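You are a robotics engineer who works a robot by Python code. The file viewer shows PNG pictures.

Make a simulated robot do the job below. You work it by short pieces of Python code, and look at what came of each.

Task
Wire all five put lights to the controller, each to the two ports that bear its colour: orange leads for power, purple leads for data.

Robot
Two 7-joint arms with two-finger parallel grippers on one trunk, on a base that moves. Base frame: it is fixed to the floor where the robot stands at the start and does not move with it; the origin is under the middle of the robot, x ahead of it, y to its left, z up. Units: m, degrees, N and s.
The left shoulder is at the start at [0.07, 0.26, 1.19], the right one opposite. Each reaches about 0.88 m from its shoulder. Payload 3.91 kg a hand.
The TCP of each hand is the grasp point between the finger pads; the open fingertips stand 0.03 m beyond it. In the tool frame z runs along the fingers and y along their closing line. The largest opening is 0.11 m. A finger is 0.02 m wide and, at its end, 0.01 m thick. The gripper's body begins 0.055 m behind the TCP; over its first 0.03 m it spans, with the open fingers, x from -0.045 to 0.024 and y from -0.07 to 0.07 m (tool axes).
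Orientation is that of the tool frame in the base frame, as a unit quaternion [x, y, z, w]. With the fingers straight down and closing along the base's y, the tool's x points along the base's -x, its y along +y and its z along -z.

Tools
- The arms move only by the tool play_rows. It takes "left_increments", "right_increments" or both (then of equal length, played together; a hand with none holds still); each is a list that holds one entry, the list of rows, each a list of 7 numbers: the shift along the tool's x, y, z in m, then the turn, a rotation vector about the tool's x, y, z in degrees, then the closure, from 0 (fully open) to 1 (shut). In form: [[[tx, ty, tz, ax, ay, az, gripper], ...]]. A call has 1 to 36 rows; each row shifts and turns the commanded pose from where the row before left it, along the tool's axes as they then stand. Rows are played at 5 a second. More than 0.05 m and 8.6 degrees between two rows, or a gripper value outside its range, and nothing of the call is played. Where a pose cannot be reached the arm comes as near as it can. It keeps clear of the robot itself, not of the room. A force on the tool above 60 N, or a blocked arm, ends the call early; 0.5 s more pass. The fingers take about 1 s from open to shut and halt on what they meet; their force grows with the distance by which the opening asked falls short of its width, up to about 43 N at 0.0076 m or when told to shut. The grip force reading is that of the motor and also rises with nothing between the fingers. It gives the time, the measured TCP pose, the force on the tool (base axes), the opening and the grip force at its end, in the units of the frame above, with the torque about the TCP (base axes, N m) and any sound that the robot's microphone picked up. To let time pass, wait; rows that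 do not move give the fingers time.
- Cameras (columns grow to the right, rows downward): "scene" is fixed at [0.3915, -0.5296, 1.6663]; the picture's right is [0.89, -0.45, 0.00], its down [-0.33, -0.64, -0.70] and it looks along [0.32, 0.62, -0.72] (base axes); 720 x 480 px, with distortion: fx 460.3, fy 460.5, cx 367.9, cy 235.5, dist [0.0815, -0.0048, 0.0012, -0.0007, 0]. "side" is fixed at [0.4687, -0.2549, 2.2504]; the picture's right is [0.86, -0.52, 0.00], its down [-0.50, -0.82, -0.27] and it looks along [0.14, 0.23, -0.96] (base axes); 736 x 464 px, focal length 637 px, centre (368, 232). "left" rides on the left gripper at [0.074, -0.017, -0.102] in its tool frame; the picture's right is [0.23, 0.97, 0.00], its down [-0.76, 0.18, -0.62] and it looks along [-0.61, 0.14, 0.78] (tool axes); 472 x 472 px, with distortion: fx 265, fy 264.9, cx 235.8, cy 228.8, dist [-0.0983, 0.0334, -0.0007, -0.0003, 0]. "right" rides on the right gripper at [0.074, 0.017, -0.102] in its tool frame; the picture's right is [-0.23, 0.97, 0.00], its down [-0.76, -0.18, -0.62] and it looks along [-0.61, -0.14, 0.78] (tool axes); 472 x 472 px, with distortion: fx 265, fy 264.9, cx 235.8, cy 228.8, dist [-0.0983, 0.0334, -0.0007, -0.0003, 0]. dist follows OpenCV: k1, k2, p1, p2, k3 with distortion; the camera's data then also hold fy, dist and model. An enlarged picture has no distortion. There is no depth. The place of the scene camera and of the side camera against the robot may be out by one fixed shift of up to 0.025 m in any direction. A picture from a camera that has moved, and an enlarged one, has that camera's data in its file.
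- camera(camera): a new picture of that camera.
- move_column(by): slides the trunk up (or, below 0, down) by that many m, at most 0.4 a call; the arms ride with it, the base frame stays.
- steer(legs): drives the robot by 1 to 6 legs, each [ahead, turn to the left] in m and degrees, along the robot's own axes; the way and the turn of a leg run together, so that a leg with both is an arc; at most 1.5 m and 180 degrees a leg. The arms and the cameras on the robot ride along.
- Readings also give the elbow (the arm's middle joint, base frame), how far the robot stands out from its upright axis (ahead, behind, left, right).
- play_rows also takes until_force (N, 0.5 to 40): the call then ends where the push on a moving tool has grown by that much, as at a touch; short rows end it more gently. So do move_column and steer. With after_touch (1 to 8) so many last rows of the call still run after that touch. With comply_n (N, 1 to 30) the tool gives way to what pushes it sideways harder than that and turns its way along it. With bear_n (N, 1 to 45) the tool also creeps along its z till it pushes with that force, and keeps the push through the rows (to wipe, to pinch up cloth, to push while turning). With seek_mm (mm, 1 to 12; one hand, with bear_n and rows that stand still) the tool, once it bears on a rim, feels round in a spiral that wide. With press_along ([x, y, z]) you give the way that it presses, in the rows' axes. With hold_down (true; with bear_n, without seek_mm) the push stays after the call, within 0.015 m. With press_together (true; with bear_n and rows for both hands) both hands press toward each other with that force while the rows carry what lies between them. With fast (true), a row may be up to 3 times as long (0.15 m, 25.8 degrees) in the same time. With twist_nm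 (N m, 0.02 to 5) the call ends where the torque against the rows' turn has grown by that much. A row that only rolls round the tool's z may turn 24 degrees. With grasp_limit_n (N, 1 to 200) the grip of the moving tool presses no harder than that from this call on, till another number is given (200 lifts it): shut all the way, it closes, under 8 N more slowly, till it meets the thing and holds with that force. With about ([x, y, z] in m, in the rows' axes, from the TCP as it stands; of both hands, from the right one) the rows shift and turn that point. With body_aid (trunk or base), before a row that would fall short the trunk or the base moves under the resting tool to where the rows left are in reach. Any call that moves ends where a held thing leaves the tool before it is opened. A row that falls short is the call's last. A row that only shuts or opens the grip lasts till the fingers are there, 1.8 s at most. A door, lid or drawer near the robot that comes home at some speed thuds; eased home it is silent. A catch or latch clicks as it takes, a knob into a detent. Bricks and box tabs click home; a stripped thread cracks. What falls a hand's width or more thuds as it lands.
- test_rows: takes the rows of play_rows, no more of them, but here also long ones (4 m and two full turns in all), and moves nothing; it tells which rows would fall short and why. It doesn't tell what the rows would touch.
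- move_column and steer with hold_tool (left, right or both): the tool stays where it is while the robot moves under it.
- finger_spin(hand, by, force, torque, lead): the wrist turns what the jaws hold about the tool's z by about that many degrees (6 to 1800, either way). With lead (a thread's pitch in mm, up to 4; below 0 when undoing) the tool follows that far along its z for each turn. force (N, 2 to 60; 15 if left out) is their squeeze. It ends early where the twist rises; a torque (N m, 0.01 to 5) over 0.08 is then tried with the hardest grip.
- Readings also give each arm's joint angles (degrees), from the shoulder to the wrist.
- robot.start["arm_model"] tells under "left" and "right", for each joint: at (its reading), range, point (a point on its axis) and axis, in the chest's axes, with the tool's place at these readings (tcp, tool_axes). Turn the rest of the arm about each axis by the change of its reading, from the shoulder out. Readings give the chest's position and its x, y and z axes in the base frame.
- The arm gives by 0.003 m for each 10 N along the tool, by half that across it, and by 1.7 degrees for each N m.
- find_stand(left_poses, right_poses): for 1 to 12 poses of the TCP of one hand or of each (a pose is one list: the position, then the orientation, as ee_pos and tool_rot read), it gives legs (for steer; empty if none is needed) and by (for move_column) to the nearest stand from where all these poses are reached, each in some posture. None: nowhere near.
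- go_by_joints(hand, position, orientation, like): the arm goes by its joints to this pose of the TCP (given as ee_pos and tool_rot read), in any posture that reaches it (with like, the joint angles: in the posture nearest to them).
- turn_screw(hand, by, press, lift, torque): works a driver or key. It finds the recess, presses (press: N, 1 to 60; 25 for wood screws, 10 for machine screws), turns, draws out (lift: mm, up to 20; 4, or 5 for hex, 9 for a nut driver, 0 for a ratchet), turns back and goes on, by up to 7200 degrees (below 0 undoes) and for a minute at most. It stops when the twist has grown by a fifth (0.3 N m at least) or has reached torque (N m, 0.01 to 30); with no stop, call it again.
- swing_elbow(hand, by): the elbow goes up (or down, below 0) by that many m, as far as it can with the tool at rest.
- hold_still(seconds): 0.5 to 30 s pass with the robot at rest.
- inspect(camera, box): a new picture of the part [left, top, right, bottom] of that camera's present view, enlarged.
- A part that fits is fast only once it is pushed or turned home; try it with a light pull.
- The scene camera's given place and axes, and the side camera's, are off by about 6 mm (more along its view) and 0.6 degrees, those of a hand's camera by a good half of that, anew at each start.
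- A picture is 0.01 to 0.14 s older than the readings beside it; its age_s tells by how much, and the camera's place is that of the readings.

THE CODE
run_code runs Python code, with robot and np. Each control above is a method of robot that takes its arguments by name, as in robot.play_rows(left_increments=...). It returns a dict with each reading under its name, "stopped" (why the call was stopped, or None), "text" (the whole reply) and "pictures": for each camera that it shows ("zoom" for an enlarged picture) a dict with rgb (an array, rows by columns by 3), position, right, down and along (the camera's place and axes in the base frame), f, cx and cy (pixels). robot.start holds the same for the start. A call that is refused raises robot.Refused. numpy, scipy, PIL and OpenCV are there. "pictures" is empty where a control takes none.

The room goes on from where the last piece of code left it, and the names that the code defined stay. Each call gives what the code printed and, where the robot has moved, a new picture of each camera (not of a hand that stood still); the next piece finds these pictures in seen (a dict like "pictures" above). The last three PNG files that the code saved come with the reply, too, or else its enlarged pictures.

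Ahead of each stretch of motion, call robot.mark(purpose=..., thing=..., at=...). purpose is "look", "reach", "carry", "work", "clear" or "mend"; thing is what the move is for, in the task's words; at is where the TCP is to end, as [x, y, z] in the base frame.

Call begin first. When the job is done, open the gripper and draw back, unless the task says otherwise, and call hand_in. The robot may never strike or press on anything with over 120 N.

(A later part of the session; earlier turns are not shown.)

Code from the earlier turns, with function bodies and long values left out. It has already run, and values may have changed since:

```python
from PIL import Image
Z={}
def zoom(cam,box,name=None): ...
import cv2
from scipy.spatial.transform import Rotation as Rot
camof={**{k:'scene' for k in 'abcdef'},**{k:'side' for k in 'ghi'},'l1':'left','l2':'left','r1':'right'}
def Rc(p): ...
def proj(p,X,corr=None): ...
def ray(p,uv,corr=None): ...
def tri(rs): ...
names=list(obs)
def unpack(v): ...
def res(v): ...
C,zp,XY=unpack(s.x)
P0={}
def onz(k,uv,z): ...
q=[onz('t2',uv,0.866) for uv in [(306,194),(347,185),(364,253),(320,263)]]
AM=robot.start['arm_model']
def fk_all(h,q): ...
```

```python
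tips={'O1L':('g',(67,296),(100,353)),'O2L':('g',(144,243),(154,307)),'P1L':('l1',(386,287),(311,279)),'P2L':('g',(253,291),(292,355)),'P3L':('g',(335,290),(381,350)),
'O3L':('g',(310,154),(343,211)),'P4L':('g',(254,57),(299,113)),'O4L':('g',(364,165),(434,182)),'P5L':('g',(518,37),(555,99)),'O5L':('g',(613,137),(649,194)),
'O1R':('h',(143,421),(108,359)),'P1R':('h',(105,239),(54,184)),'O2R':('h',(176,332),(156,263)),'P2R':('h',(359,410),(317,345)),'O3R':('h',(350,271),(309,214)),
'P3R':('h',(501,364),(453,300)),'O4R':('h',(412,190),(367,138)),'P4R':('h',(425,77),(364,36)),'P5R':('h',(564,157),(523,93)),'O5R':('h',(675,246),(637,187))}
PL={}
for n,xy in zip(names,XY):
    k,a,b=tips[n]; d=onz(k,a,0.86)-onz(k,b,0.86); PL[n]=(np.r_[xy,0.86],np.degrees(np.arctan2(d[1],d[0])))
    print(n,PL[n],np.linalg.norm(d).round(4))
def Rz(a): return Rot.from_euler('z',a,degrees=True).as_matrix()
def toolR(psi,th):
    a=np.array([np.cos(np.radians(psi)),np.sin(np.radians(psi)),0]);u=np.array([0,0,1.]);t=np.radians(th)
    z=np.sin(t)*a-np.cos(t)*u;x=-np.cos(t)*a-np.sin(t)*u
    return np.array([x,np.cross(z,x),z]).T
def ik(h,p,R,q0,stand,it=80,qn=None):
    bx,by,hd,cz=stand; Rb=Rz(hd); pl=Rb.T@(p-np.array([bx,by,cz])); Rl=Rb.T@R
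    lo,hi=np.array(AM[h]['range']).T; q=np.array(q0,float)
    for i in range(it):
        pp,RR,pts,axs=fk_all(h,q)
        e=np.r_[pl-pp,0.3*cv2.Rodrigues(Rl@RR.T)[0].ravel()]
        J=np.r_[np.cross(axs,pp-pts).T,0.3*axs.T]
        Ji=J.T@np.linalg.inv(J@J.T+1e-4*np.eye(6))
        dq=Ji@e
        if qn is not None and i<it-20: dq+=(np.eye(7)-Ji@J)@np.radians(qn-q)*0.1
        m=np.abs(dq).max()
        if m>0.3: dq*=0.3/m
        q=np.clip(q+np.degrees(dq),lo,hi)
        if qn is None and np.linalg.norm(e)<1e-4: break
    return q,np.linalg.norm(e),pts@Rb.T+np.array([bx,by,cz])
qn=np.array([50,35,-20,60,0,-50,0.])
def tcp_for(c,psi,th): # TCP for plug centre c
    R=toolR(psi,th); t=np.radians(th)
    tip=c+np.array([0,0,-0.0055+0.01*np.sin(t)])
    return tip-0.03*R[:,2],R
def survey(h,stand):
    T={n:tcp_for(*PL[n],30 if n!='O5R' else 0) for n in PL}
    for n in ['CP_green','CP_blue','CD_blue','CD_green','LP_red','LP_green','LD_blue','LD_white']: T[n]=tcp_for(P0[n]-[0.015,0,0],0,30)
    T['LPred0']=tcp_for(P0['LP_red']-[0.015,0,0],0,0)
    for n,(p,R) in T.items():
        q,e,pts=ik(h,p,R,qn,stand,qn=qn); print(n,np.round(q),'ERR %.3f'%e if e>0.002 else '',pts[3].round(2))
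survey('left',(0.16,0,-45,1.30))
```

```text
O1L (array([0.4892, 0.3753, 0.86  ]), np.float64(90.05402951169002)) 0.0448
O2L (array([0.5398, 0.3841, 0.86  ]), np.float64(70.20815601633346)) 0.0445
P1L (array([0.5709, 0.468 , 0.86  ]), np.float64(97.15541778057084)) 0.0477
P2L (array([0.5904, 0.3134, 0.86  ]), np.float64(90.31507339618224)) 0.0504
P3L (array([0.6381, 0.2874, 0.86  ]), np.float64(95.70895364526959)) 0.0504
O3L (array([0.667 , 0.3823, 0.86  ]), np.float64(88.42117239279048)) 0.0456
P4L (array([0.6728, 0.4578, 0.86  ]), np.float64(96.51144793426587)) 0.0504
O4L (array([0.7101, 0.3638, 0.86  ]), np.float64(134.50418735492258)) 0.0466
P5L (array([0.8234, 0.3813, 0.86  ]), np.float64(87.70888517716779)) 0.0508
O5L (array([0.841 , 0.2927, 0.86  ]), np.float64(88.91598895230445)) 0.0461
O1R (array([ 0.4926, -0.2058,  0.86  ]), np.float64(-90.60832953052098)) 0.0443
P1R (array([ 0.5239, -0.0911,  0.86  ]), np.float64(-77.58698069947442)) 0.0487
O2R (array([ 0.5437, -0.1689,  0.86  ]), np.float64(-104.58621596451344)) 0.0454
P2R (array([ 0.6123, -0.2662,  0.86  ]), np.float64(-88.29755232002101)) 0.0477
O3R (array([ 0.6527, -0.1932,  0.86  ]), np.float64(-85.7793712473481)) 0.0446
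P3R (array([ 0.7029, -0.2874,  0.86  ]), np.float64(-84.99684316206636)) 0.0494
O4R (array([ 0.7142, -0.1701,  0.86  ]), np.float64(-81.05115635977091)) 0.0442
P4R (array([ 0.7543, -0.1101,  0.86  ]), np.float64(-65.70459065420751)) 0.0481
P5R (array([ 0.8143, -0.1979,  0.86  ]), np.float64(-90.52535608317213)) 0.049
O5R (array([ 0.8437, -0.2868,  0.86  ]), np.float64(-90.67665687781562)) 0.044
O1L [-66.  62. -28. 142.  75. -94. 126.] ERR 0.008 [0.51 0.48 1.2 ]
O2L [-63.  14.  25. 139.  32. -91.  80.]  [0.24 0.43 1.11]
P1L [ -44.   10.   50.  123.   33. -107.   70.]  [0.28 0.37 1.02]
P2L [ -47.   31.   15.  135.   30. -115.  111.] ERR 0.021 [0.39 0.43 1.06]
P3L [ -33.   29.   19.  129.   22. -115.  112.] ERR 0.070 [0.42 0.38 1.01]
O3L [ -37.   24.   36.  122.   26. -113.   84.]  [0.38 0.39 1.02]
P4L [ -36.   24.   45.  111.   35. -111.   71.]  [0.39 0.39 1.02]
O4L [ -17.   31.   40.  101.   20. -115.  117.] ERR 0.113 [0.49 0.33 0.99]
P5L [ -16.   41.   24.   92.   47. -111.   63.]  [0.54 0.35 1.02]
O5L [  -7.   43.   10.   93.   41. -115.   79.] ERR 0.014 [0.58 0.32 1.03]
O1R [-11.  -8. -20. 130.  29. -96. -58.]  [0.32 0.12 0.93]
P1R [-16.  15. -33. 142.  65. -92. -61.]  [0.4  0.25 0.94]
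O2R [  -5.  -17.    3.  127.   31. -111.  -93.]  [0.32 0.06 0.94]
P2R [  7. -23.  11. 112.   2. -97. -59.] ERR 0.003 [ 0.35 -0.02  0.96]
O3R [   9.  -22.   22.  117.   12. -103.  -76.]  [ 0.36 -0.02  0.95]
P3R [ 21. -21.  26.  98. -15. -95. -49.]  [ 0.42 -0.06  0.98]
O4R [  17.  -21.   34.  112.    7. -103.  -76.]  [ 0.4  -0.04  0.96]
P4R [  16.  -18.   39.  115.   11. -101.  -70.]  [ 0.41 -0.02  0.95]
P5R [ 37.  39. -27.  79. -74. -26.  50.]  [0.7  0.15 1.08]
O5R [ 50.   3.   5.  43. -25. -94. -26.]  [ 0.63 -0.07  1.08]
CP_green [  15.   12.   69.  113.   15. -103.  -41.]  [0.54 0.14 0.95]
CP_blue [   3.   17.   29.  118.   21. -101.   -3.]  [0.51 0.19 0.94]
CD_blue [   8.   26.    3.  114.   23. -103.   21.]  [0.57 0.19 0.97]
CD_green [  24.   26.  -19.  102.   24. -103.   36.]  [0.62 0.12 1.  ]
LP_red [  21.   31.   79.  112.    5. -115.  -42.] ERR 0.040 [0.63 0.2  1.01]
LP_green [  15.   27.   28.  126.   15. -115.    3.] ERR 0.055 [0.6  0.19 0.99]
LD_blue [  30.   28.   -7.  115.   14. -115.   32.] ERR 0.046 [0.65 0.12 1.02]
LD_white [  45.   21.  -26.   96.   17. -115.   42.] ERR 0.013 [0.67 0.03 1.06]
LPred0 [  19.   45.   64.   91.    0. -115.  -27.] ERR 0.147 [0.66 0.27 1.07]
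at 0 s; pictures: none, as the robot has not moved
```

```python
def q2R(q): return Rot.from_quat(q).as_matrix()
def R2q(R): return [float(x) for x in Rot.from_matrix(R).as_quat()]
def mkrow(p0,R0,p1,R1,g):
    return [float(x) for x in np.r_[R0.T@(p1-p0),np.degrees(Rot.from_matrix(R0.T@R1).as_rotvec()),g]]
st=robot.start
p0=np.array(st['left_ee_pos']);R0=q2R(st['left_tool_rot'])
p1,R1=tcp_for(*PL['O2L'],30)
r=robot.test_rows(left_increments=[[mkrow(p0,R0,p1+[0,0,0.1],R1,0),mkrow(p1+[0,0,0.1],R1,p1,R1,0)]]);print(r)
def pose(p,R): return [float(x) for x in p]+R2q(R)
L=[pose(*tcp_for(*PL[n],30)) for n in ['O1L','O2L','O3L','O4L','P5L','P4L','P1L']]+[pose(*tcp_for(P0[n]-[0.015,0,0],0,30)) for n in ['CP_green','CP_blue','LP_red','LD_blue']]
Rr=[pose(*tcp_for(*PL[n],30)) for n in ['O1R','P1R','P5R','P3R','P4R']]+[pose(*tcp_for(*PL['O5R'],0))]+[pose(*tcp_for(P0[n]-[0.015,0,0],0,30)) for n in ['CD_green','CD_blue','LD_white','LP_green']]
print(robot.find_stand(left_poses=L,right_poses=Rr))
print(robot.find_stand(left_poses=L))
```

```text
{'stopped': None, 'text': 'left hand would fall short: row 1, 2 (row 1: joint 5, 7 at its end (1 is at the shoulder); short by 0.149 m and 47.0 degrees; another posture of the arm reaches the last pose; with body_aid the robot looks for a place from which the rows are in reach)', 'left hand would fall short': 'row 1, 2 (row 1: joint 5, 7 at its end (1 is at the shoulder); short by 0.149 m and 47.0 degrees; another posture of the arm reaches the last pose; with body_aid the robot looks for a place from which the rows are in reach)', 'pictures': {}}
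{'stopped': None, 'text': 'legs: None\nby: None', 'legs': None, 'by': None, 'pictures': {}}
{'stopped': None, 'text': 'legs: [[0.15, 0.0], [0.0, -30.0]]\nby: 0.1', 'legs': [[0.15, 0.0], [0.0, -30.0]], 'by': 0.1, 'pictures': {}}
at 0 s; pictures: scene, side
```

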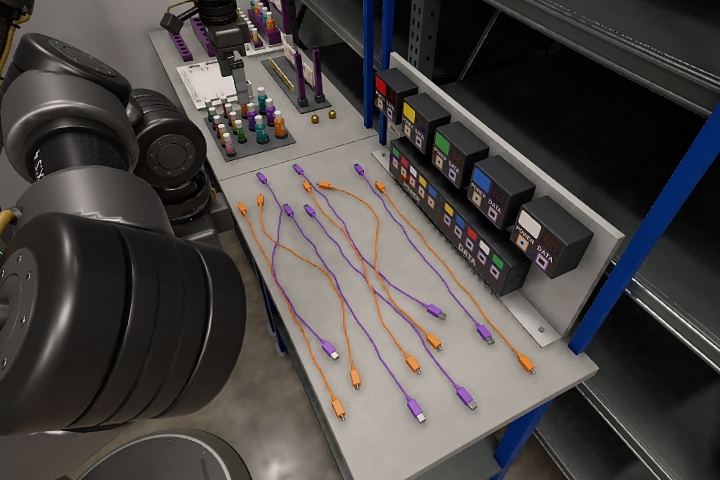

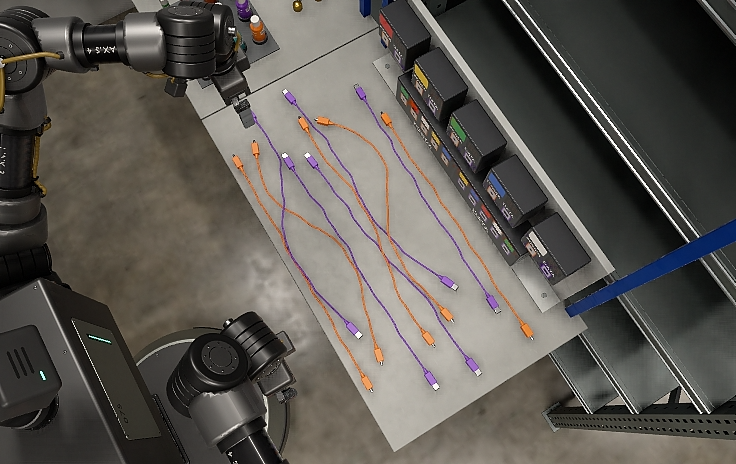

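```python
# canonical geometry (left arm; right arm is its mirror)
p_,R_,pts_,axs_=fk_all('left',[0,0,0,0,0,0,0]);S0=pts_[1];print(pts_-S0,p_-S0)
EX,EZ,W5Z,W6Z,TZ=0.031,-0.3784,-0.6121,-0.6897,-0.8797
LO,HI=np.array(AM['left']['range']).T
def rx(a): c,s=np.cos(a),np.sin(a);o=np.ones_like(a);z=0*o;return np.stack([np.stack([o,z,z],-1),np.stack([z,c,-s],-1),np.stack([z,s,c],-1)],-2)
def ry(a): c,s=np.cos(a),np.sin(a);o=np.ones_like(a);z=0*o;return np.stack([np.stack([c,z,s],-1),np.stack([z,o,z],-1),np.stack([-s,z,c],-1)],-2)
def rz(a): c,s=np.cos(a),np.sin(a);o=np.ones_like(a);z=0*o;return np.stack([np.stack([c,-s,z],-1),np.stack([s,c,z],-1),np.stack([z,z,o],-1)],-2)
T0=np.diag([-1.,1,-1]);MY=np.diag([1.,-1,1])
def mv(A,v): return np.einsum('...ij,...j->...i',A,v)
def tr(A): return np.swapaxes(A,-1,-2)
def allik(h,p,R,stand,q5s=np.arange(-84,84.1,1.0)):
    bx,by,hd,cz=stand;Rb=Rz(hd);pl=Rb.T@(p-np.array([bx,by,cz]));Rl=Rb.T@R
    if h=='right': pl=MY@pl;Rl=MY@Rl@MY
    S=np.array([0.0698,0.2601,0]);G=Rl@T0;W6=pl-0.19*Rl[:,2];w=S-W6;d=np.linalg.norm(w)
    q5=np.radians(q5s);L56=W5Z-W6Z
    a=np.array([-EX,0,-EZ]) # elbow->shoulder, upper-arm frame
    b=np.stack([EX+0*q5,-L56*np.sin(q5),(EZ-W5Z)+L56*np.cos(q5)],-1) # W6->elbow, forearm frame
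    # |ry(q4) a + b| = d
    A=a[0]*b[:,0]+a[2]*b[:,2];B=a[2]*b[:,0]-a[0]*b[:,2];Cc=(d*d-a@a-(b*b).sum(1))/2
    k=Cc/np.hypot(A,B);ok=np.abs(k)<=1
    q4=np.arctan2(B,A)+np.arccos(np.clip(k,-1,1))
    uf=mv(ry(q4),a)+b;u=mv(tr(rx(q5)),uf);s=G.T@w
    rho=np.hypot(s[0],s[1]);ok&=np.abs(u[:,1])<=rho;out=[]
    for sg in (1,-1):
        vx=sg*np.sqrt(np.maximum(rho**2-u[:,1]**2,0))
        q7=np.arctan2(u[:,1],vx)-np.arctan2(s[1],s[0])
        q6=-(np.arctan2(u[:,0],u[:,2])-np.arctan2(vx,s[2]))
        M=G@tr(ry(-q4)@rx(q5)@ry(-q6)@rz(q7))
        for s2 in (1,-1):
            q2=np.arcsin(np.clip(-M[:,1,2],-1,1));q2=q2 if s2==1 else np.pi-q2
            q1=-np.arctan2(s2*M[:,0,2],s2*M[:,2,2]);q3=np.arctan2(s2*M[:,1,0],s2*M[:,1,1])
            Q=(np.degrees(np.stack([q1,q2,q3,q4,q5,q6,q7],-1))+180)%360-180
            E=S+mv(M,-a);W5=W6+mv(M@ry(-q4)@rx(q5),np.array([0,0,L56]))
            if h=='right': E=E@MY;W5=W5@MY
            E=E@Rb.T+[bx,by,cz];W5=W5@Rb.T+[bx,by,cz]
            mg=np.minimum(Q-LO,HI-Q).min(1)
            g=ok&(mg>=0)
            out.append(np.c_[Q,mg,E,W5][g])
    return np.concatenate(out)
o=allik('left',p0,R0,(0,0,0,1.1895));print(o[np.argsort(np.abs(o[:,:7]-st['left_joint angles']).sum(1))[:2]])
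o=allik('right',np.array(st['right_ee_pos']),q2R(st['right_tool_rot']),(0,0,0,1.1895));print(o[np.argsort(np.abs(o[:,:7]-st['right_joint angles']).sum(1))[:2]])
```

```text
[[ 0.     -0.0724 -0.    ]
 [ 0.      0.      0.    ]
 [ 0.     -0.     -0.1135]
 [ 0.0311 -0.0001 -0.3784]
 [ 0.0001  0.     -0.6105]
 [ 0.0001  0.     -0.6881]
 [ 0.0001  0.     -0.7431]] [ 0.0001  0.     -0.8781]
[[ 144.3105   26.0546 -136.1188   81.8436  -84.       48.2472  128.2255    0.        0.2918    0.407     1.4602    0.4984    0.2937    1.4675]
 [ 144.7145   25.7849 -137.0683   82.1239  -83.       48.7699  128.6217    1.        0.2905    0.4057    1.462     0.4978    0.2936    1.467 ]]
[[ 135.5778   19.5473  -87.1342  117.9871  -84.       46.3061 -167.9029    0.        0.3255   -0.3575    1.4527    0.315    -0.1221    1.4577]
 [ 136.2249   19.5943  -88.0717  118.0591  -83.       46.4999 -167.7971    1.        0.3229   -0.3578    1.4551    0.3149   -0.1222    1.4575]]
at 0 s; pictures: none, as the robot has not moved
```

```python
W5Z,W6Z,TZ=-0.6105,-0.6881,-0.8781
FL=np.diag([-1.,-1,1])
def targets(th,ns):
    T={}
    for n in ns:
        T[n]=tcp_for(*PL[n],th) if n in PL else tcp_for(P0[n]-[0.015,0,0],0,th)
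    return T
def best(h,p,R,stand,fam):
    o=allik(h,p,R,stand,np.arange(-84,84.1,2))
    o=o[(o[:,5]*fam>0)&(o[:,10]>0.95)]
    if not len(o): return None
    return o[np.argmax(np.minimum(o[:,7],25)+0.01*o[:,7])]
Ls=['O1L','O2L','P1L','P2L','P3L','O3L','P4L','O4L','P5L'];Rs=['O1R','P1R','O2R','P2R','O3R','P3R','O4R','P4R','P5R','O5R']
Ps=['CP_green','CP_blue','CD_blue','CD_green','LP_red','LP_green','LD_blue','LD_white']
def table(h,stands,th,flip,fam,ns):
    print(h,'th',th,'flip',flip,'fam',fam);print(' '*24,' '.join('%5s'%n.replace('_','')[:5] for n in ns))
    T=targets(th,ns)
    for s_ in stands:
        row=[]
        for n in ns:
            p,R=T[n];b=best(h,p,R@FL if flip else R,s_,fam);row.append('    -' if b is None else '%5.0f'%b[7])
        print('%-24s'%str(s_),' '.join(row))
stands=[(0.17,0,hd,cz) for hd in (0,-25,-50) for cz in (1.1,1.25,1.42)]
for th in (30,45):
  for flip,fam in ((0,-1),(0,1),(1,1),(1,-1)):
    table('left',stands,th,flip,fam,Ls+Rs+Ps)
```

```text
22    12    16    10     -     -     -     -
(0.17, 0, -50, 1.25)         -     -    16     0     7    15    27     2    36     4     -     6    22    17    36    22    20    44    40    27    18    20    14    25    13    14    12
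(0.17, 0, -50, 1.42)        26    22    41    28    26    40    50    24    36    31    22    34    47    42    56    47    45    56    43    44    38    36    32    37    23    16    18
left th 45 flip 0 fam -1
                           O1L   O2L   P1L   P2L   P3L   O3L   P4L   O4L   P5L   O1R   P1R   O2R   P2R   O3R   P3R   O4R   P4R   P5R   O5R CPgre CPblu CDblu CDgre LPred LPgre LDblu LDwhi
(0.17, 0, 0, 1.1)            -     -     -     -     -     -     -     -     -    20    10    29    15    26     9    28    35     0     -    26     9     6     4    28     9     8     -
(0.17, 0, 0, 1.25)           0     -     0     -     -     2     2     -     8    24    24    29    15    25     6    26    34     -     -    42    34    26     9    36    17    10     -
(0.17, 0, 0, 1.42)           1    10     8     3     3    11    17     -     -    24    41    24     6    17     -    13    25     -     -    58    40    25     -    54    40    16     -
(0.17, 0, -25, 1.1)          -     -     0     -     -    10    15     -     -     6     -    11    30    24    44    29    24    22    20    20     4    12    13    29     3     9     -
(0.17, 0, -25, 1.25)         -     -    15     0     2    10    20     -    14    20     6    26    41    36    43    41    37    34    28    28    23    20    20    27     4    14    11
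(0.17, 0, -25, 1.42)         3    13    16     6     7    10    16     0    26    46    36    52    39    50    34    52    58    20     -    48    48    46    40    38    32    26    29
(0.17, 0, -50, 1.1)          -     -     -     -     -     1    13     -    31     -     -     -     5     1    20     7     4    34    32    13     3     7     4    14     -     6     6
(0.17, 0, -50, 1.25)         -     -    15     3    10    16    27     -    40     3     -     7    20    16    33    21    18    45    52    21    12    16    11    17     4     6     8
(0.17, 0, -50, 1.42)        16    23    33    14    17    24    32     2    38    33    28    37    47    44    59    49    46    48    40    43    34    38    36    36    18    19    16
left th 45 flip 0 fam 1
                           O1L   O2L   P1L   P2L   P3L   O3L   P4L   O4L   P5L   O1R   P1R   O2R   P2R   O3R   P3R   O4R   P4R   P5R   O5R CPgre CPblu CDblu CDgre LPred LPgre LDblu LDwhi
(0.17, 0, 0, 1.1)            -     -     -     6     4     2     -     5     -     -     -    28    10    21     9    28     -    12     -     -     -     -     -     2     -     0     -
(0.17, 0, 0, 1.25)           -     -     -     3     3     -     1    13     5     -     -     -     -     -     6    23     -     -     -     -     -     -     -     -     -     -     -
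(0.17, 0, 0, 1.42)           -     -     2     -     -     -     6     -     -     -     -    24     6    17     -    15    22     -     -     -     -     -     -     -     -     -     -
(0.17, 0, -25, 1.1)          -     -     -     -     0     -    18    21    16     -     -     -     -     -     -     -     -    46    40     -     -     -     -     -     -     5     6
(0.17, 0, -25, 1.25)         -     -     -     -     0     -     -    23    18     -     -     -     -     -     -     -     -    52    34     -     -     -     -     -     -     -     -
(0.17, 0, -25, 1.42)         -     -     -     -     3    11    20    25    22     -     -     -     -     -     -     -     -    37     -     -     -     -     -     -     -     -     -
(0.17, 0, -50, 1.1)          -     -     -     -     -     -     -    33    31     -     -     -     -     -     -     -     -    33    46     -     -     -     -     2     -     -     -
(0.17, 0, -50, 1.25)         -     -     -     -     -     -     -    32     -     -     -     -     -     -     -     -     -     -    56     -     -     -     -     -     -     -     -
(0.17, 0, -50, 1.42)         -     -     -     -     -     -     -    22    30     -     -     -     -     -     -     -     -    70    53     -     -     -     -     -     -     -     -
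left th 45 flip 1 fam 1
                           O1L   O2L   P1L   P2L   P3L   O3L   P4L   O4L   P5L   O1R   P1R   O2R   P2R   O3R   P3R   O4R   P4R   P5R   O5R CPgre CPblu CDblu CDgre LPred LPgre LDblu LDwhi
(0.17, 0, 0, 1.1)            -     -     -     6     4     2     -     3     -     -     -    28    10    21     9    28     -    12     -     -     -     -     -     2     5     6     -
(0.17, 0, 0, 1.25)           -     -     -     3     3     -     1    10     3     -     -     -     -     -     6    23     -     -     -     -     -     -     -     -     -     -     -
(0.17, 0, 0, 1.42)           -     -     2     -     -     -     6     -     -     -     -    24     6    17     -    15    22     -     -     -     -     -     -     -     -     -     -
(0.17, 0, -25, 1.1)          -     -     -     -     0     -    18    21    16     -     -     -     -     -     -     -     -    46    40     -     -     -     -     -     -     5    15
(0.17, 0, -25, 1.25)         -     -     -     -     0     -     -    20    18     -     -     -     -     -     -     -     -    52    34     -     -     -     -     -     -     -     -
(0.17, 0, -25, 1.42)         -     -     -     -     3    11    20    12    22     -     -     -     -     -     -     -     -    37     -     -     -     -     -     -     -     -     -
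(0.17, 0, -50, 1.1)          -     -     -     -     -     -     -    33    31     -     -     -     -     -     -     -     -    33    46     -     -     -     -     2     -     -     -
(0.17, 0, -50, 1.25)         -     -     -     -     -     -     -    28     -     -     -     -     -     -     -     -     -     -    56     -     -     -     -     -     -     -     -
(0.17, 0, -50, 1.42)         -     -     -     -     -     -     -    22    28     -     -     -     -     -     -     -     -    53    53     -     -     -     -     -     -     -     -
left th 45 flip 1 fam -1
                           O1L   O2L   P1L   P2L   P3L   O3L   P4L   O4L   P5L   O1R   P1R   O2R   P2R   O3R   P3R   O4R   P4R   P5R   O5R CPgre CPblu CDblu CDgre LPred LPgre LDblu LDwhi
(0.17, 0, 0, 1.1)            -     -     -     -     -     -     -     -     -    20    10    29    15    26     9    28    35     0     -    30    26    20     4    28    26     8     -
(0.17, 0, 0, 1.25)           0     -     0     -     -     2     2     -     8    24    24    29    15    25     6    26    34     -     -    42    34    26     9    36    26    11     -
(0.17, 0, 0, 1.42)           1    10     8     3     3    11    17     -     -    24    40    24     6    17     -    13    25     -     -    58    40    25     -    54    40    16     -
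(0.17, 0, -25, 1.1)          -     -     0     -     -    10    15     -     -     6     -    11    30    24    44    29    24    22    20    20    14    14    16    29    12    16     8
(0.17, 0, -25, 1.25)         -     -    15     0     2    10    20     -    14    20     6    26    41    36    43    41    37    34    23    28    22    20    20    27    14    16    16
(0.17, 0, -25, 1.42)         3    13    16     6     7     9    16     0    26    43    35    41    39    49    34    52    56    20     -    48    48    49    40    38    32    26    29
(0.17, 0, -50, 1.1)          -     -     -     -     -     1    13     -    31     -     -     -     5     1    20     7     4    34    32    13     4     7     4    14     7     6     6
(0.17, 0, -50, 1.25)         -     -    15     3    10    16    27     -    40     3     -     7    20    16    33    21    18    45    52    21    12    16    11    17     4     6     8
(0.17, 0, -50, 1.42)        16    23    33    14    17    24    30     2    26    33    26    36    46    43    57    47    45    27    29    43    34    38    36    36    18    19    16
at 0 s; pictures: none, as the robot has not moved
```

```python
stands=[(0.17,0,hd,cz) for hd in (0,-35,-45,-55,-65) for cz in (1.36,1.42)]
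for th in (30,15):
    table('left',stands,th,0,-1,Ls+Rs+Ps)
table('left',stands,0,0,-1,['O5R','P5L','O5L','LP_red','LP_white','LP_blue','LD_white'])
table('right',[(0.17,0,hd,1.42) for hd in (0,25,45)],30,0,-1,Ls+Rs+Ps)
```

```text
left th 30 flip 0 fam -1
                           O1L   O2L   P1L   P2L   P3L   O3L   P4L   O4L   P5L   O1R   P1R   O2R   P2R   O3R   P3R   O4R   P4R   P5R   O5R CPgre CPblu CDblu CDgre LPred LPgre LDblu LDwhi
(0.17, 0, 0, 1.36)           6    10    12    10    10    12    14     4    31    16    33    19     2    13     -    12    21     -     -    40    32    21     -    34    20     8     -
(0.17, 0, 0, 1.42)           9    19    16    12    12    16    21    22    20    16    34    18     -     9     -     4    16     -     -    46    34    19     -    38    24     9     -
(0.17, 0, -35, 1.36)        12    14    29    13    14    24    33    10    32    31    18    33    46    44    45    48    45    44    26    40    25    24    25    36    15     9    10
(0.17, 0, -35, 1.42)        22    22    36    16    16    24    31    14    33    41    29    43    45    53    42    54    55    42     -    48    39    37    38    39    15    14    19
(0.17, 0, -45, 1.36)        13    15    26    18    21    30    38    16    34    24    13    26    41    36    50    40    38    51    40    36    25    23    21    28     9    12    13
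(0.17, 0, -45, 1.42)        25    26    40    22    22    33    42    20    35    34    25    36    51    46    54    50    48    54    33    41    38    35    33    36    18    11    13
(0.17, 0, -55, 1.36)        16    18    32    18    23    31    42    22    30    18     9    20    33    29    45    34    32    55    50    36    24    23    19    28     2    16    14
(0.17, 0, -55, 1.42)        27    28    42    30    31    42    52    26    42    29    21    31    43    39    55    44    42    60    48    34    33    35    31    34    12    16    15
(0.17, 0, -65, 1.36)        20    21    38    20    24    21    46    14    48    13     7    15    27    24    39    29    29    49    56    27    24    26    20    18    11    18    16
(0.17, 0, -65, 1.42)        31    19    40    31    35    44    47    13    54    24    20    27    37    35    48    40    39    59    58    29    28    35    30    20    20    23    15
left th 15 flip 0 fam -1
                           O1L   O2L   P1L   P2L   P3L   O3L   P4L   O4L   P5L   O1R   P1R   O2R   P2R   O3R   P3R   O4R   P4R   P5R   O5R CPgre CPblu CDblu CDgre LPred LPgre LDblu LDwhi
(0.17, 0, 0, 1.36)          16    20    22    18    18    21    22     8    34     4    20     9     -     0     -     -     6     -     -    30    25    11     -    16    14     0     -
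(0.17, 0, 0, 1.42)          21    25    26    21    21    24    26    20    27     5    22     8     -     -     -     -     2     -     -    35    24     7     -    22    20     -     -
(0.17, 0, -35, 1.36)        12    16    30    18    22    32    42    26    30    30    21    34    34    36    34    36    37    30    20    35    20    12    16    32    17     -     5
(0.17, 0, -35, 1.42)        23    22    39    29    30    40    40    34    31    34    32    37    34    39    31    40    42    32     -    41    25    22    30    42    19     4    14
(0.17, 0, -45, 1.36)        15    17    32    17    23    32    42    40    33    28    15    28    34    36    36    38    38    38    32    38    22    19    12    30    13     9     -
(0.17, 0, -45, 1.42)        25    18    41    28    33    41    43    44    35    34    26    37    38    41    40    42    44    42    29    37    28    19    23    39    17    13     7
(0.17, 0, -55, 1.36)        19    16    30    18    22    33    45    32    43    21     9    21    36    32    38    37    36    40    34    36    21    28    19    21     8    22     6
(0.17, 0, -55, 1.42)        29    18    41    28    32    41    40    15    39    32    21    31    40    42    42    46    45    46    37    32    29    27    19    25    13    22    10
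(0.17, 0, -65, 1.36)        25    17    43    22    24    15    43    12    18    15     6    15    30    26    40    31    31    44    42    26    23    22    27     7    14    24    20
(0.17, 0, -65, 1.42)        35    23    39    32    34    41    39    14    34    26    18    26    40    36    46    41    40    50    44    20    19    26    26    10    19    28    23
left th 0 flip 0 fam -1
                           O5R   P5L   O5L LPred LPwhi LPblu LDwhi
(0.17, 0, 0, 1.36)           -    32    30    16     -     -     -
(0.17, 0, 0, 1.42)           -    17     -    23     -     -     -
(0.17, 0, -35, 1.36)         -    22    30     -     -     -     6
(0.17, 0, -35, 1.42)         -    26    26     4     4     4    18
(0.17, 0, -45, 1.36)        28    19    30     -     -     -     -
(0.17, 0, -45, 1.42)         -    24    25     6     4     8     2
(0.17, 0, -55, 1.36)        27    12    18     -     -     -     -
(0.17, 0, -55, 1.42)        36    26    20     6     6    14     4
(0.17, 0, -65, 1.36)        20    13    11     -     -     -     -
(0.17, 0, -65, 1.42)        32    30    22     4    10    18     8
right th 30 flip 0 fam -1
                           O1L   O2L   P1L   P2L   P3L   O3L   P4L   O4L   P5L   O1R   P1R   O2R   P2R   O3R   P3R   O4R   P4R   P5R   O5R CPgre CPblu CDblu CDgre LPred LPgre LDblu LDwhi
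(0.17, 0, 0, 1.42)           -     -     -     -     -     -     -     -     -     8     3    10    12    10    15    18    19     -     -     -     -    17    35     -     4    24    30
(0.17, 0, 25, 1.42)         13    11     -    25    28     2     -     -     -     8     8    13    12    12    16    14    14    16    26     -    36    40    42     -    19    16    23
(0.17, 0, 45, 1.42)         35    34    24    49    54    41    22    19    17    11    10    16    18    16    22    16    16    22    34    39    33    35    38    28    11    20    26
at 0 s; pictures: none, as the robot has not moved
```

```python
def save(img,name): Image.fromarray(np.ascontiguousarray(img).astype(np.uint8)).save(name)
def boxpts(lo,hi): return np.array([[x,y,z] for x in (lo[0],hi[0]) for y in (lo[1],hi[1]) for z in (lo[2],hi[2])])
ED=[(0,1),(0,2),(0,4),(1,3),(1,5),(2,3),(2,6),(3,7),(4,5),(4,6),(5,7),(6,7)]
def drawbox(img,p,P,corr,col):
    uv=proj(p,P,corr)
    for a,b in ED: cv2.line(img,tuple(np.int32(uv[a]*16)),tuple(np.int32(uv[b]*16)),col,1,cv2.LINE_AA,4)
def circ(c,ax,r,n=24):
    ax=np.array(ax)/np.linalg.norm(ax);u=np.cross(ax,[0.3,0.2,0.9]);u/=np.linalg.norm(u);v=np.cross(ax,u);t=np.linspace(0,2*np.pi,n)
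    return c+r*(np.outer(np.cos(t),u)+np.outer(np.sin(t),v))
def drawpl(img,p,P,corr,col): cv2.polylines(img,[np.int32(proj(p,P,corr)*16)],False,col,1,cv2.LINE_AA,4)
GB={'rail':((-0.024,-0.06,-0.075),(0.024,0.06,-0.055)),'body':((-0.024,-0.053,-0.105),(0.024,0.053,-0.075)),'box':((-0.045,-0.028,-0.11),(-0.024,0.028,-0.065)),
'f1':((-0.01,-0.065,-0.04),(0.01,-0.055,0.03))}
cR=np.array([[0.23,0.97,0],[-0.76,0.18,-0.62],[-0.61,0.14,0.78]]).T;cP=np.array([0.074,-0.017,-0.102])
CAMB=boxpts((-0.014,-0.014,-0.028),(0.014,0.014,0))@cR.T+cP
_,_,pts,axs=fk_all('left',st['left_joint angles']);pts=pts+[0.0008,0,1.1905]
zoom('side',[130,0,290,140],'s2');zoom('scene',[150,0,300,100],'s1')
for k in ('s1','s2'):
    img=Z[k]['rgb'].copy();cr=C[camof[k]]
    for n,(lo,hi) in GB.items(): drawbox(img,Z[k],boxpts(lo,hi)@R0.T+p0,cr,(0,255,0))
    drawbox(img,Z[k],CAMB@R0.T+p0,cr,(0,255,255))
    for j,col in ((4,(255,0,0)),(5,(255,255,0))):
        for s_ in (-0.045,0.045): drawpl(img,Z[k],circ(pts[j]+s_*axs[j],axs[j],0.04),cr,col)
    drawpl(img,Z[k],circ(p0+[0,0,0.115],[0,0,1],0.04),cr,(255,0,255))
    save(img,k+'_ov.png')
```

```text
at 0 s; pictures: s1_ov.png, s2_ov.png
```

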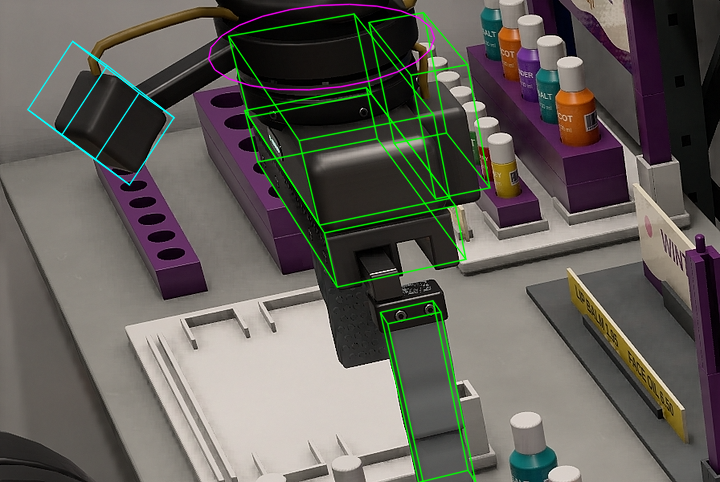

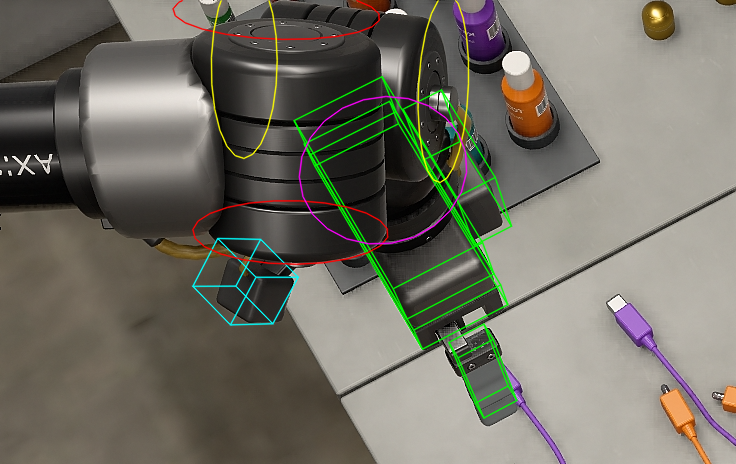

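```python
ALLP={n:v for n,v in P0.items()};ALLP['CD_yellow']=np.array([0.8828,0.0487,0.927]);P0=ALLP
TT=targets(25,[n for n in PL if n not in('O5L',)]+list(P0))
TT['LPred8']=targets(8,['LP_red'])['LP_red'];TT['LDw15']=targets(15,['LD_white'])['LD_white']
TT['O5L']=tcp_for(PL['O5L'][0]-[0.03,0,0],89,8);TT['O5R']=tcp_for(PL['O5R'][0]-[0.035,0,0],-91,25)
out=[]
for bx in (0.08,0.11,0.14,0.17):
  for by in (-0.08,-0.04,0,0.04):
    for hd in (-30,-40,-50,-60,-70):
        s_=(bx,by,hd,1.42);m={}
        for n,(p,R) in TT.items():
            b=best('left',p,R,s_,-1);m[n]=-1 if b is None else b[7]
        w=sorted(m,key=m.get)[:4];out.append((m[w[0]],s_,[(n,round(m[n])) for n in w]))
for o in sorted(out,key=lambda o:-o[0])[:14]: print(o)
```

```text
(np.float64(20.71291981178547), (0.08, -0.08, -60, 1.42), [('LD_red', 21), ('LP_blue', 24), ('P1R', 24), ('LD_white', 26)])
(np.float64(17.889585777796356), (0.08, -0.08, -40, 1.42), [('LD_blue', 18), ('LDw15', 18), ('LP_white', 18), ('LP_blue', 21)])
(np.float64(17.623746944009042), (0.08, -0.08, -50, 1.42), [('LD_white', 18), ('LDw15', 20), ('LP_white', 20), ('LPred8', 22)])
(np.float64(17.271174913236166), (0.08, -0.04, -60, 1.42), [('LPred8', 17), ('LP_red', 20), ('O4L', 24), ('LD_white', 24)])
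(np.float64(16.768712777866185), (0.11, -0.08, -60, 1.42), [('LPred8', 17), ('LD_red', 18), ('LP_red', 18), ('LP_blue', 20)])
(np.float64(16.765519622636816), (0.08, -0.04, -70, 1.42), [('LD_red', 17), ('LP_blue', 22), ('LP_yellow', 24), ('P1R', 24)])
(np.float64(16.0), (0.11, 0.04, -60, 1.42), [('LPred8', 16), ('LD_white', 16), ('LP_green', 18), ('LP_white', 20)])
(np.float64(15.314205131403526), (0.11, -0.08, -70, 1.42), [('LP_red', 15), ('LD_red', 16), ('LP_yellow', 16), ('LD_blue', 19)])
(np.float64(15.100686087381874), (0.11, 0.04, -50, 1.42), [('LP_white', 15), ('LD_blue', 16), ('LPred8', 16), ('LDw15', 16)])
(np.float64(14.741137585314576), (0.08, 0, -70, 1.42), [('LD_red', 15), ('LPred8', 16), ('LP_red', 19), ('O4L', 24)])
(np.float64(14.39967038915833), (0.14, 0, -60, 1.42), [('LD_green', 14), ('O4L', 16), ('LPred8', 16), ('LD_white', 16)])
(np.float64(14.264600823238482), (0.08, -0.08, -70, 1.42), [('LP_red', 14), ('LP_yellow', 15), ('P5L', 20), ('LD_red', 22)])
(np.float64(13.172702480864572), (0.11, -0.04, -70, 1.42), [('LD_red', 13), ('LPred8', 16), ('LP_red', 18), ('LP_blue', 18)])
(np.float64(13.032636076662257), (0.08, -0.04, -50, 1.42), [('LPred8', 13), ('LD_white', 17), ('LDw15', 18), ('LP_white', 18)])
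at 0 s; pictures: none, as the robot has not moved
```

```python
SD=(0.083,-0.047,-60,1.415)
for n in ['O5R','P5R','P5L','O5L','O4L','O1L','O1R','P1L','CP_green','CP_red','CD_white','CD_green','LPred8','LP_green','LD_blue','LDw15']:
    p,R=TT[n];o=allik('left',p,R,SD);o=o[(o[:,5]<0)&(o[:,10]>0.95)];b=o[np.argmax(o[:,7])]
    print(n,np.round(b[:8]),b[8:11].round(2),'q5',o[:,4].min(),o[:,4].max(),'q3',o[:,2].min().round(),o[:,2].max().round())
pA,RA=np.array([0.66,-0.05,1.08]),toolR(-25,30)
o=allik('left',pA,RA,SD);o=o[(o[:,5]<0)];print(o[::8].round(2))
```

```text
O5R [ 29.  15.  51.  53. -46. -75. -38.  38.] [ 0.54 -0.08  1.11] q5 -63.0 63.0 q3 -57.0 145.0
P5R [ 25.  58. -42.  62. -48.  -1.  42.  36.] [0.67 0.08 1.23] q5 -73.0 73.0 q3 -42.0 147.0
P5L [-19.  41.  66.  46. -26. -71. 105.  44.] [0.54 0.22 1.16] q5 -55.0 55.0 q3 -146.0 143.0
O5L [-10.  36.  83.  52. -49. -80. 114.  35.] [0.54 0.19 1.13] q5 -68.0 68.0 q3 -146.0 146.0
O4L [ -8.  35.  64.  48.  60. -92.  64.  23.] [0.53 0.17 1.12] q5 -78.0 78.0 q3 -122.0 140.0
O1L [  -9.   80. -107.  106.    4.  -39. -116.   38.] [0.65 0.23 1.32] q5 -67.0 67.0 q3 -145.0 147.0
O1R [-15.  32.  -7. 117. -56. -52.  50.  27.] [0.48 0.17 1.09] q5 -84.0 84.0 q3 -146.0 146.0
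P1L [ -21.   81. -100.   84.    7.  -12. -110.   45.] [0.64 0.24 1.33] q5 -62.0 62.0 q3 -147.0 147.0
CP_green [  0.  30. 104.  70. -46. -77.   3.  38.] [0.53 0.13 1.1 ] q5 -63.0 63.0 q3 -147.0 147.0
CP_red [  3.  26. 100.  76. -47. -79.   8.  36.] [0.52 0.11 1.09] q5 -65.0 65.0 q3 -147.0 146.0
CD_white [  5.  25.  41.  87. -49. -80.  69.  35.] [0.53 0.06 1.08] q5 -68.0 68.0 q3 -147.0 147.0
CD_green [  9.  28.  32.  84. -49. -80.  77.  35.] [0.54 0.05 1.09] q5 -68.0 68.0 q3 -131.0 146.0
LPred8 [-12.  57. 119.  42. -67. -98.  20.  17.] [0.6  0.23 1.24] q5 -82.0 82.0 q3 -110.0 138.0
LP_green [  84.  108. -108.  102.  -51.  -23.  140.   32.] [0.62 0.28 1.41] q5 -84.0 84.0 q3 -124.0 127.0
LD_blue [  92.   11.  113.  102.   50.  -22. -138.   34.] [ 0.61 -0.25  1.42] q5 -84.0 84.0 q3 -145.0 147.0
LDw15 [  93.    5.  114.   81.   53.   -0. -118.   28.] [ 0.58 -0.27  1.42] q5 -84.0 84.0 q3 -127.0 114.0
[[ -38.52   88.97    8.2   143.98  -67.    -54.42  171.44    0.02    0.68    0.19    1.39    0.61   -0.01    1.31]
 [ 119.4    48.04  145.34  142.82   39.    -56.86  133.23    1.18    0.71   -0.02    1.51    0.61    0.03    1.3 ]
 [ 115.85   45.35  143.33  143.08   47.    -56.34  130.41    0.92    0.71   -0.04    1.5     0.61    0.03    1.3 ]
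 [ 112.18   42.66  141.26  143.4    55.    -55.69  127.71    0.6     0.7    -0.06    1.49    0.61    0.03    1.3 ]
 [ 108.39   39.95  139.1   143.78   63.    -54.88  125.17    0.22    0.7    -0.08    1.48    0.6     0.03    1.3 ]
 [ -16.87   91.55  -16.41  143.73  -62.    -54.99  169.94    0.27    0.69    0.19    1.41    0.61   -0.01    1.31]
 [ -25.5    95.43  -12.44  143.36  -54.    -55.78  167.37    0.64    0.69    0.18    1.43    0.61   -0.01    1.31]
 [ -28.78   99.16  -13.8   143.05  -46.    -56.41  164.65    0.95    0.69    0.17    1.45    0.61   -0.01    1.31]
 [ -31.54  102.74  -15.68  142.79  -38.    -56.92  161.83    1.21    0.7     0.15    1.46    0.61   -0.01    1.31]
 [ -34.22  106.19  -17.67  142.58  -30.    -57.31  158.92    1.42    0.7     0.14    1.48    0.61   -0.      1.31]
 [ -36.93  109.52  -19.68  142.43  -22.    -57.6   155.97    1.57    0.7     0.12    1.49    0.61    0.      1.31]
 [ -39.71  112.75  -21.68  142.32  -14.    -57.8   152.98    1.68    0.7     0.11    1.5     0.61    0.      1.31]
 [ -42.58  115.87  -23.66  142.26   -6.    -57.91  149.97    1.74    0.71    0.09    1.51    0.61    0.01    1.31]
 [ -45.55  118.9   -25.63  142.25    2.    -57.93  146.95    1.75    0.71    0.07    1.51    0.61    0.01    1.31]
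 [ -48.61  121.84  -27.58  142.28   10.    -57.87  143.94    1.72    0.71    0.05    1.52    0.61    0.01    1.31]
 [ -51.78  124.71  -29.53  142.37   18.    -57.71  140.94    1.63    0.71    0.03    1.52    0.61    0.02    1.31]
 [ -55.06  127.51  -31.47  142.5    26.    -57.47  137.96    1.5     0.71    0.01    1.52    0.61    0.02    1.3 ]
 [ -58.43  130.26  -33.43  142.68   34.    -57.13  135.03    1.32    0.71   -0.01    1.51    0.61    0.02    1.3 ]
 [ -61.92  132.97  -35.41  142.91   42.    -56.68  132.16    1.09    0.71   -0.03    1.51    0.61    0.03    1.3 ]
 [ -65.52  135.66  -37.44  143.2    50.    -56.11  129.39    0.48    0.71   -0.05    1.5     0.61    0.03    1.3 ]
 [  68.65   -4.85  135.57  143.68  -61.   -104.18  -54.21    0.32    0.51   -0.28    1.26    0.52   -0.05    1.21]
 [  62.6    -9.33  127.25  143.32  -53.   -105.68  -51.63    0.68    0.47   -0.28    1.22    0.52   -0.05    1.2 ]
 [  55.77  -12.97  118.36  143.01  -45.   -106.98  -48.89    0.99    0.44   -0.27    1.19    0.52   -0.05    1.2 ]
 [  48.27  -15.6   108.95  142.76  -37.   -108.07  -46.05    1.24    0.42   -0.25    1.16    0.52   -0.04    1.2 ]
 [  40.28  -17.07   99.16  142.56  -29.   -108.95  -43.14    1.44    0.39   -0.22    1.13    0.52   -0.04    1.2 ]
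 [  32.07  -17.31   89.22  142.41  -21.   -109.61  -40.18    1.59    0.37   -0.19    1.1     0.52   -0.04    1.19]
 [  23.9   -16.29   79.36  142.31  -13.   -110.06  -37.19    1.69    0.35   -0.15    1.08    0.52   -0.03    1.19]
 [  16.03  -14.07   69.82  142.25   -5.   -110.3   -34.18    1.75    0.34   -0.11    1.06    0.52   -0.03    1.19]
 [   8.68  -10.74   60.77  142.25    3.   -110.32  -31.16    1.75    0.34   -0.06    1.04    0.52   -0.03    1.19]
 [   1.95   -6.46   52.29  142.29   11.   -110.14  -28.15    1.71    0.34   -0.01    1.04    0.52   -0.02    1.19]
 [  -4.09   -1.36   44.39  142.38   19.   -109.74  -25.15    1.62    0.35    0.03    1.04    0.52   -0.02    1.19]
 [  -9.45    4.4    37.02  142.52   27.   -109.13  -22.18    1.48    0.37    0.08    1.04    0.52   -0.02    1.19]
 [ -14.15   10.68   30.11  142.71   35.   -108.31  -19.25    1.29    0.39    0.12    1.05    0.52   -0.01    1.19]
 [ -18.2    17.36   23.54  142.94   43.   -107.27  -16.4     1.06    0.41    0.16    1.07    0.52   -0.01    1.19]
 [ -21.6    24.32   17.19  143.24   51.   -106.03  -13.63    0.76    0.44    0.19    1.09    0.52   -0.      1.19]
 [ -24.33   31.45   10.9   143.58   59.   -104.57  -11.      0.42    0.47    0.21    1.11    0.52    0.      1.19]
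 [ -26.3    38.64    4.49  143.98   67.   -102.92   -8.56    0.02    0.5     0.23    1.14    0.52    0.      1.19]]
at 0 s; pictures: none, as the robot has not moved
```

```python
from scipy.interpolate import BSpline
cur=dict(robot.start);LOG=[]
def upd(r,quiet=False):
    global cur
    if 'left_ee_pos' in r: cur=dict(r);LOG.append({k:v for k,v in r.items() if k not in('pictures',)})
    if not quiet:
        p,R=pose_now();print('t',r.get('clock'),'stop:',r['stopped'],'p',p,'psi,th,roll',np.round(angs(R),1),'F',r.get('left_force'),'gap',r.get('left_finger_gap'),r.get('left_finger_force'),'q',r.get('left_joint angles'),'chest',r.get('chest position'))
        for l in r['text'].split('\n'):
            if ':' not in l or any(w in l for w in('sound','short','heard','click')): print('   |',l)
    return r
def pose_now(): return np.array(cur['left_ee_pos']),q2R(cur['left_tool_rot'])
def angs(R):
    y=R[:,1];psi=np.degrees(np.arctan2(-y[0],y[1]));a=np.array([np.cos(np.radians(psi)),np.sin(np.radians(psi)),0])
    th=np.degrees(np.arctan2(R[:,2]@a,-R[2,2]/max(1e-9,np.hypot(y[0],y[1]))));return np.array([psi,th,np.degrees(np.arcsin(y[2]))])
def toolR3(psi,th,roll=0.): return Rz(psi)@Rot.from_euler('x',roll,degrees=True).as_matrix()@toolR(0,th)
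def stand_now():
    c=cur['chest position'];return (c[0],c[1],cur['robot x, y, heading'][2],c[2])
gapcmd=[0.11]
def plan(wps,v=0.04,w=7.0,start=None,gap=None,gspan=(0,0.8)):
    """wps: list of (x,y,z,psi,th[,roll]); a smooth spline uses them as control points and ends on the last"""
    p,R=pose_now() if start is None else start
    W=[np.r_[p,angs(R)]]+[np.r_[x,0][:6] if len(x)==5 else np.array(x,float) for x in wps];W=np.array(W,float)
    k=min(2,len(W)-1);n=len(W);kn=np.r_[[0]*k,np.linspace(0,1,n-k+1),[1]*k];u=np.linspace(0,1,400);S=BSpline(kn,W,k)(u)
    d=np.diff(S,axis=0);c=np.r_[0,np.cumsum(np.maximum(np.linalg.norm(d[:,:3],axis=1)/v,np.linalg.norm(d[:,3:],axis=1)/w)+1e-9)]
    N=int(np.ceil(c[-1]+1.3));wt=np.ones(N)
    if N>=4: wt[0]=0.55;wt[-1]=0.35;wt[-2]=0.8
    elif N>=2: wt[-1]=0.6
    s=np.cumsum(wt)/wt.sum()*c[-1];Q=np.array([np.interp(s,c,S[:,i]) for i in range(6)]).T
    poses=[(q[:3],toolR3(*q[3:])) for q in Q];rows=[];g0=gapcmd[0];g1=g0 if gap is None else gap
    for i,(p1,R1) in enumerate(poses):
        f=np.clip(((i+1)/N-gspan[0])/(gspan[1]-gspan[0]),0,1)
        rows.append(mkrow(p,R,p1,R1,float(np.clip(1-(g0+(g1-g0)*f)/0.11,0,1))));p,R=p1,R1
    return rows,poses,g1
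OBST={'table':((0.465,-0.35,0.8),(0.96,1.3,0.853)),'ctrl':((0.883,-0.154,0.85),(0.96,0.321,0.976)),'lights':((0.883,-0.24,1.031),(0.96,0.407,1.12)),'board':((0.95,-0.28,0.85),(1.0,0.45,1.15))}
def gridpts(lo,hi,n=5): return np.array(np.meshgrid(*[np.linspace(lo[i],hi[i],n) for i in range(3)])).reshape(3,-1).T
def handpts(gap):
    P={'rail':gridpts((-0.024,-0.06,-0.105),(0.024,0.06,-0.055),9),'box':gridpts((-0.045,-0.03,-0.11),(-0.024,0.03,-0.06),7),
       'cam':gridpts((-0.014,-0.014,-0.026),(0.014,0.014,0.002),4)@cR.T+cP}
    f=np.r_[gridpts((-0.0105,gap/2,0.008),(0.0105,gap/2+0.01,0.03),3),gridpts((-0.012,gap/2,-0.055),(0.012,gap/2+0.015,0.008),5)]
    P['fing']=np.r_[f,f*[1,-1,1]];return P
def clear(poses,gap,skip=()):
    H=handpts(gap);out={}
    for p,R in poses:
        for hn,P in list(H.items())+[('wrist',np.array([[0,0,-0.19]])),('neck',np.array([[0,0,-0.135]]))]:
            X=P@R.T+p
            for on,(lo,hi) in OBST.items():
                if on in skip: continue
                d=np.linalg.norm(np.maximum(np.maximum(np.array(lo)-X,X-np.array(hi)),0),axis=1).min()-{'wrist':0.056,'neck':0.04}.get(hn,0)
                out[hn+'-'+on]=min(out.get(hn+'-'+on,9),d)
    return [(k,round(float(out[k]),4)) for k in sorted(out,key=out.get)[:4]]
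def test(rows):
    return robot.test_rows(left_increments=[rows])['text']
def play(pl,**kw):
    rows,poses,g1=pl;r=upd(robot.play_rows(left_increments=[rows],**kw));gapcmd[0]=g1
    if poses: print('   target err mm',np.round((pose_now()[0]-poses[-1][0])*1000,1))
    return r
robot.mark(purpose='reach',thing='orange power lead nearest the panel',at=[0.75,-0.10,1.02])
r=upd(robot.steer(legs=[[0.10,-60]]));print(r['robot x, y, heading'])
r=upd(robot.move_column(by=0.225));print(r['text'])
```

```text
t 3.5 stop: None p [ 0.6411 -0.3469  1.2265] psi,th,roll [-60.4   0.    0. ] F [0.4, 0.1, 0.0] gap 0.1101 0.1 q [144.2, 25.9, -136.3, 81.7, -83.8, 48.4, 128.3] chest [0.0832, -0.0495, 1.1904]
[0.081, -0.0488, -60.5]
t 6.8 stop: None p [ 0.6421 -0.3472  1.4486] psi,th,roll [-60.4   0.    0. ] F [0.0, 0.0, -0.3] gap 0.1101 0.0 q [144.1, 25.9, -136.3, 81.8, -83.6, 48.3, 128.4] chest [0.0848, -0.0481, 1.4136]
clock: 6.8
left_ee_pos: [0.6421, -0.3472, 1.4486]
left_tool_rot: [0.503, 0.864, 0.0, 0.0]
left_force: [0.0, 0.0, -0.3]
left_torque: [0.0, -0.04, -0.05]
left_finger_gap: 0.1101
left_finger_force: 0.0
left_joint angles: [144.1, 25.9, -136.3, 81.8, -83.6, 48.3, 128.4]
left_elbow: [0.582, -0.1067, 1.6842]
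right_ee_pos: [0.1721, -0.425, 1.439]
right_tool_rot: [0.504, 0.864, 0.0, 0.0]
right_force: [0.4, 0.5, 1.1]
right_torque: [0.01, -0.01, -0.04]
right_finger_gap: 0.1102
right_finger_force: 0.1
right_joint angles: [135.4, 19.2, -87.3, 117.9, -83.5, 46.1, -167.5]
right_elbow: [-0.0629, -0.5076, 1.6804]
trunk travel left (down, up): [-0.925, 0.015]
robot x, y, heading: [0.081, -0.0488, -60.5]
stands out: [0.589, 0.284, 0.49, 0.414]
chest position: [0.0848, -0.0481, 1.4136]
chest axes: [[0.4927, -0.8702, -0.0004], [0.8702, 0.4927, -0.0001], [0.0003, -0.0003, 1.0]]
at 7 s; pictures: scene, right, left, side
```

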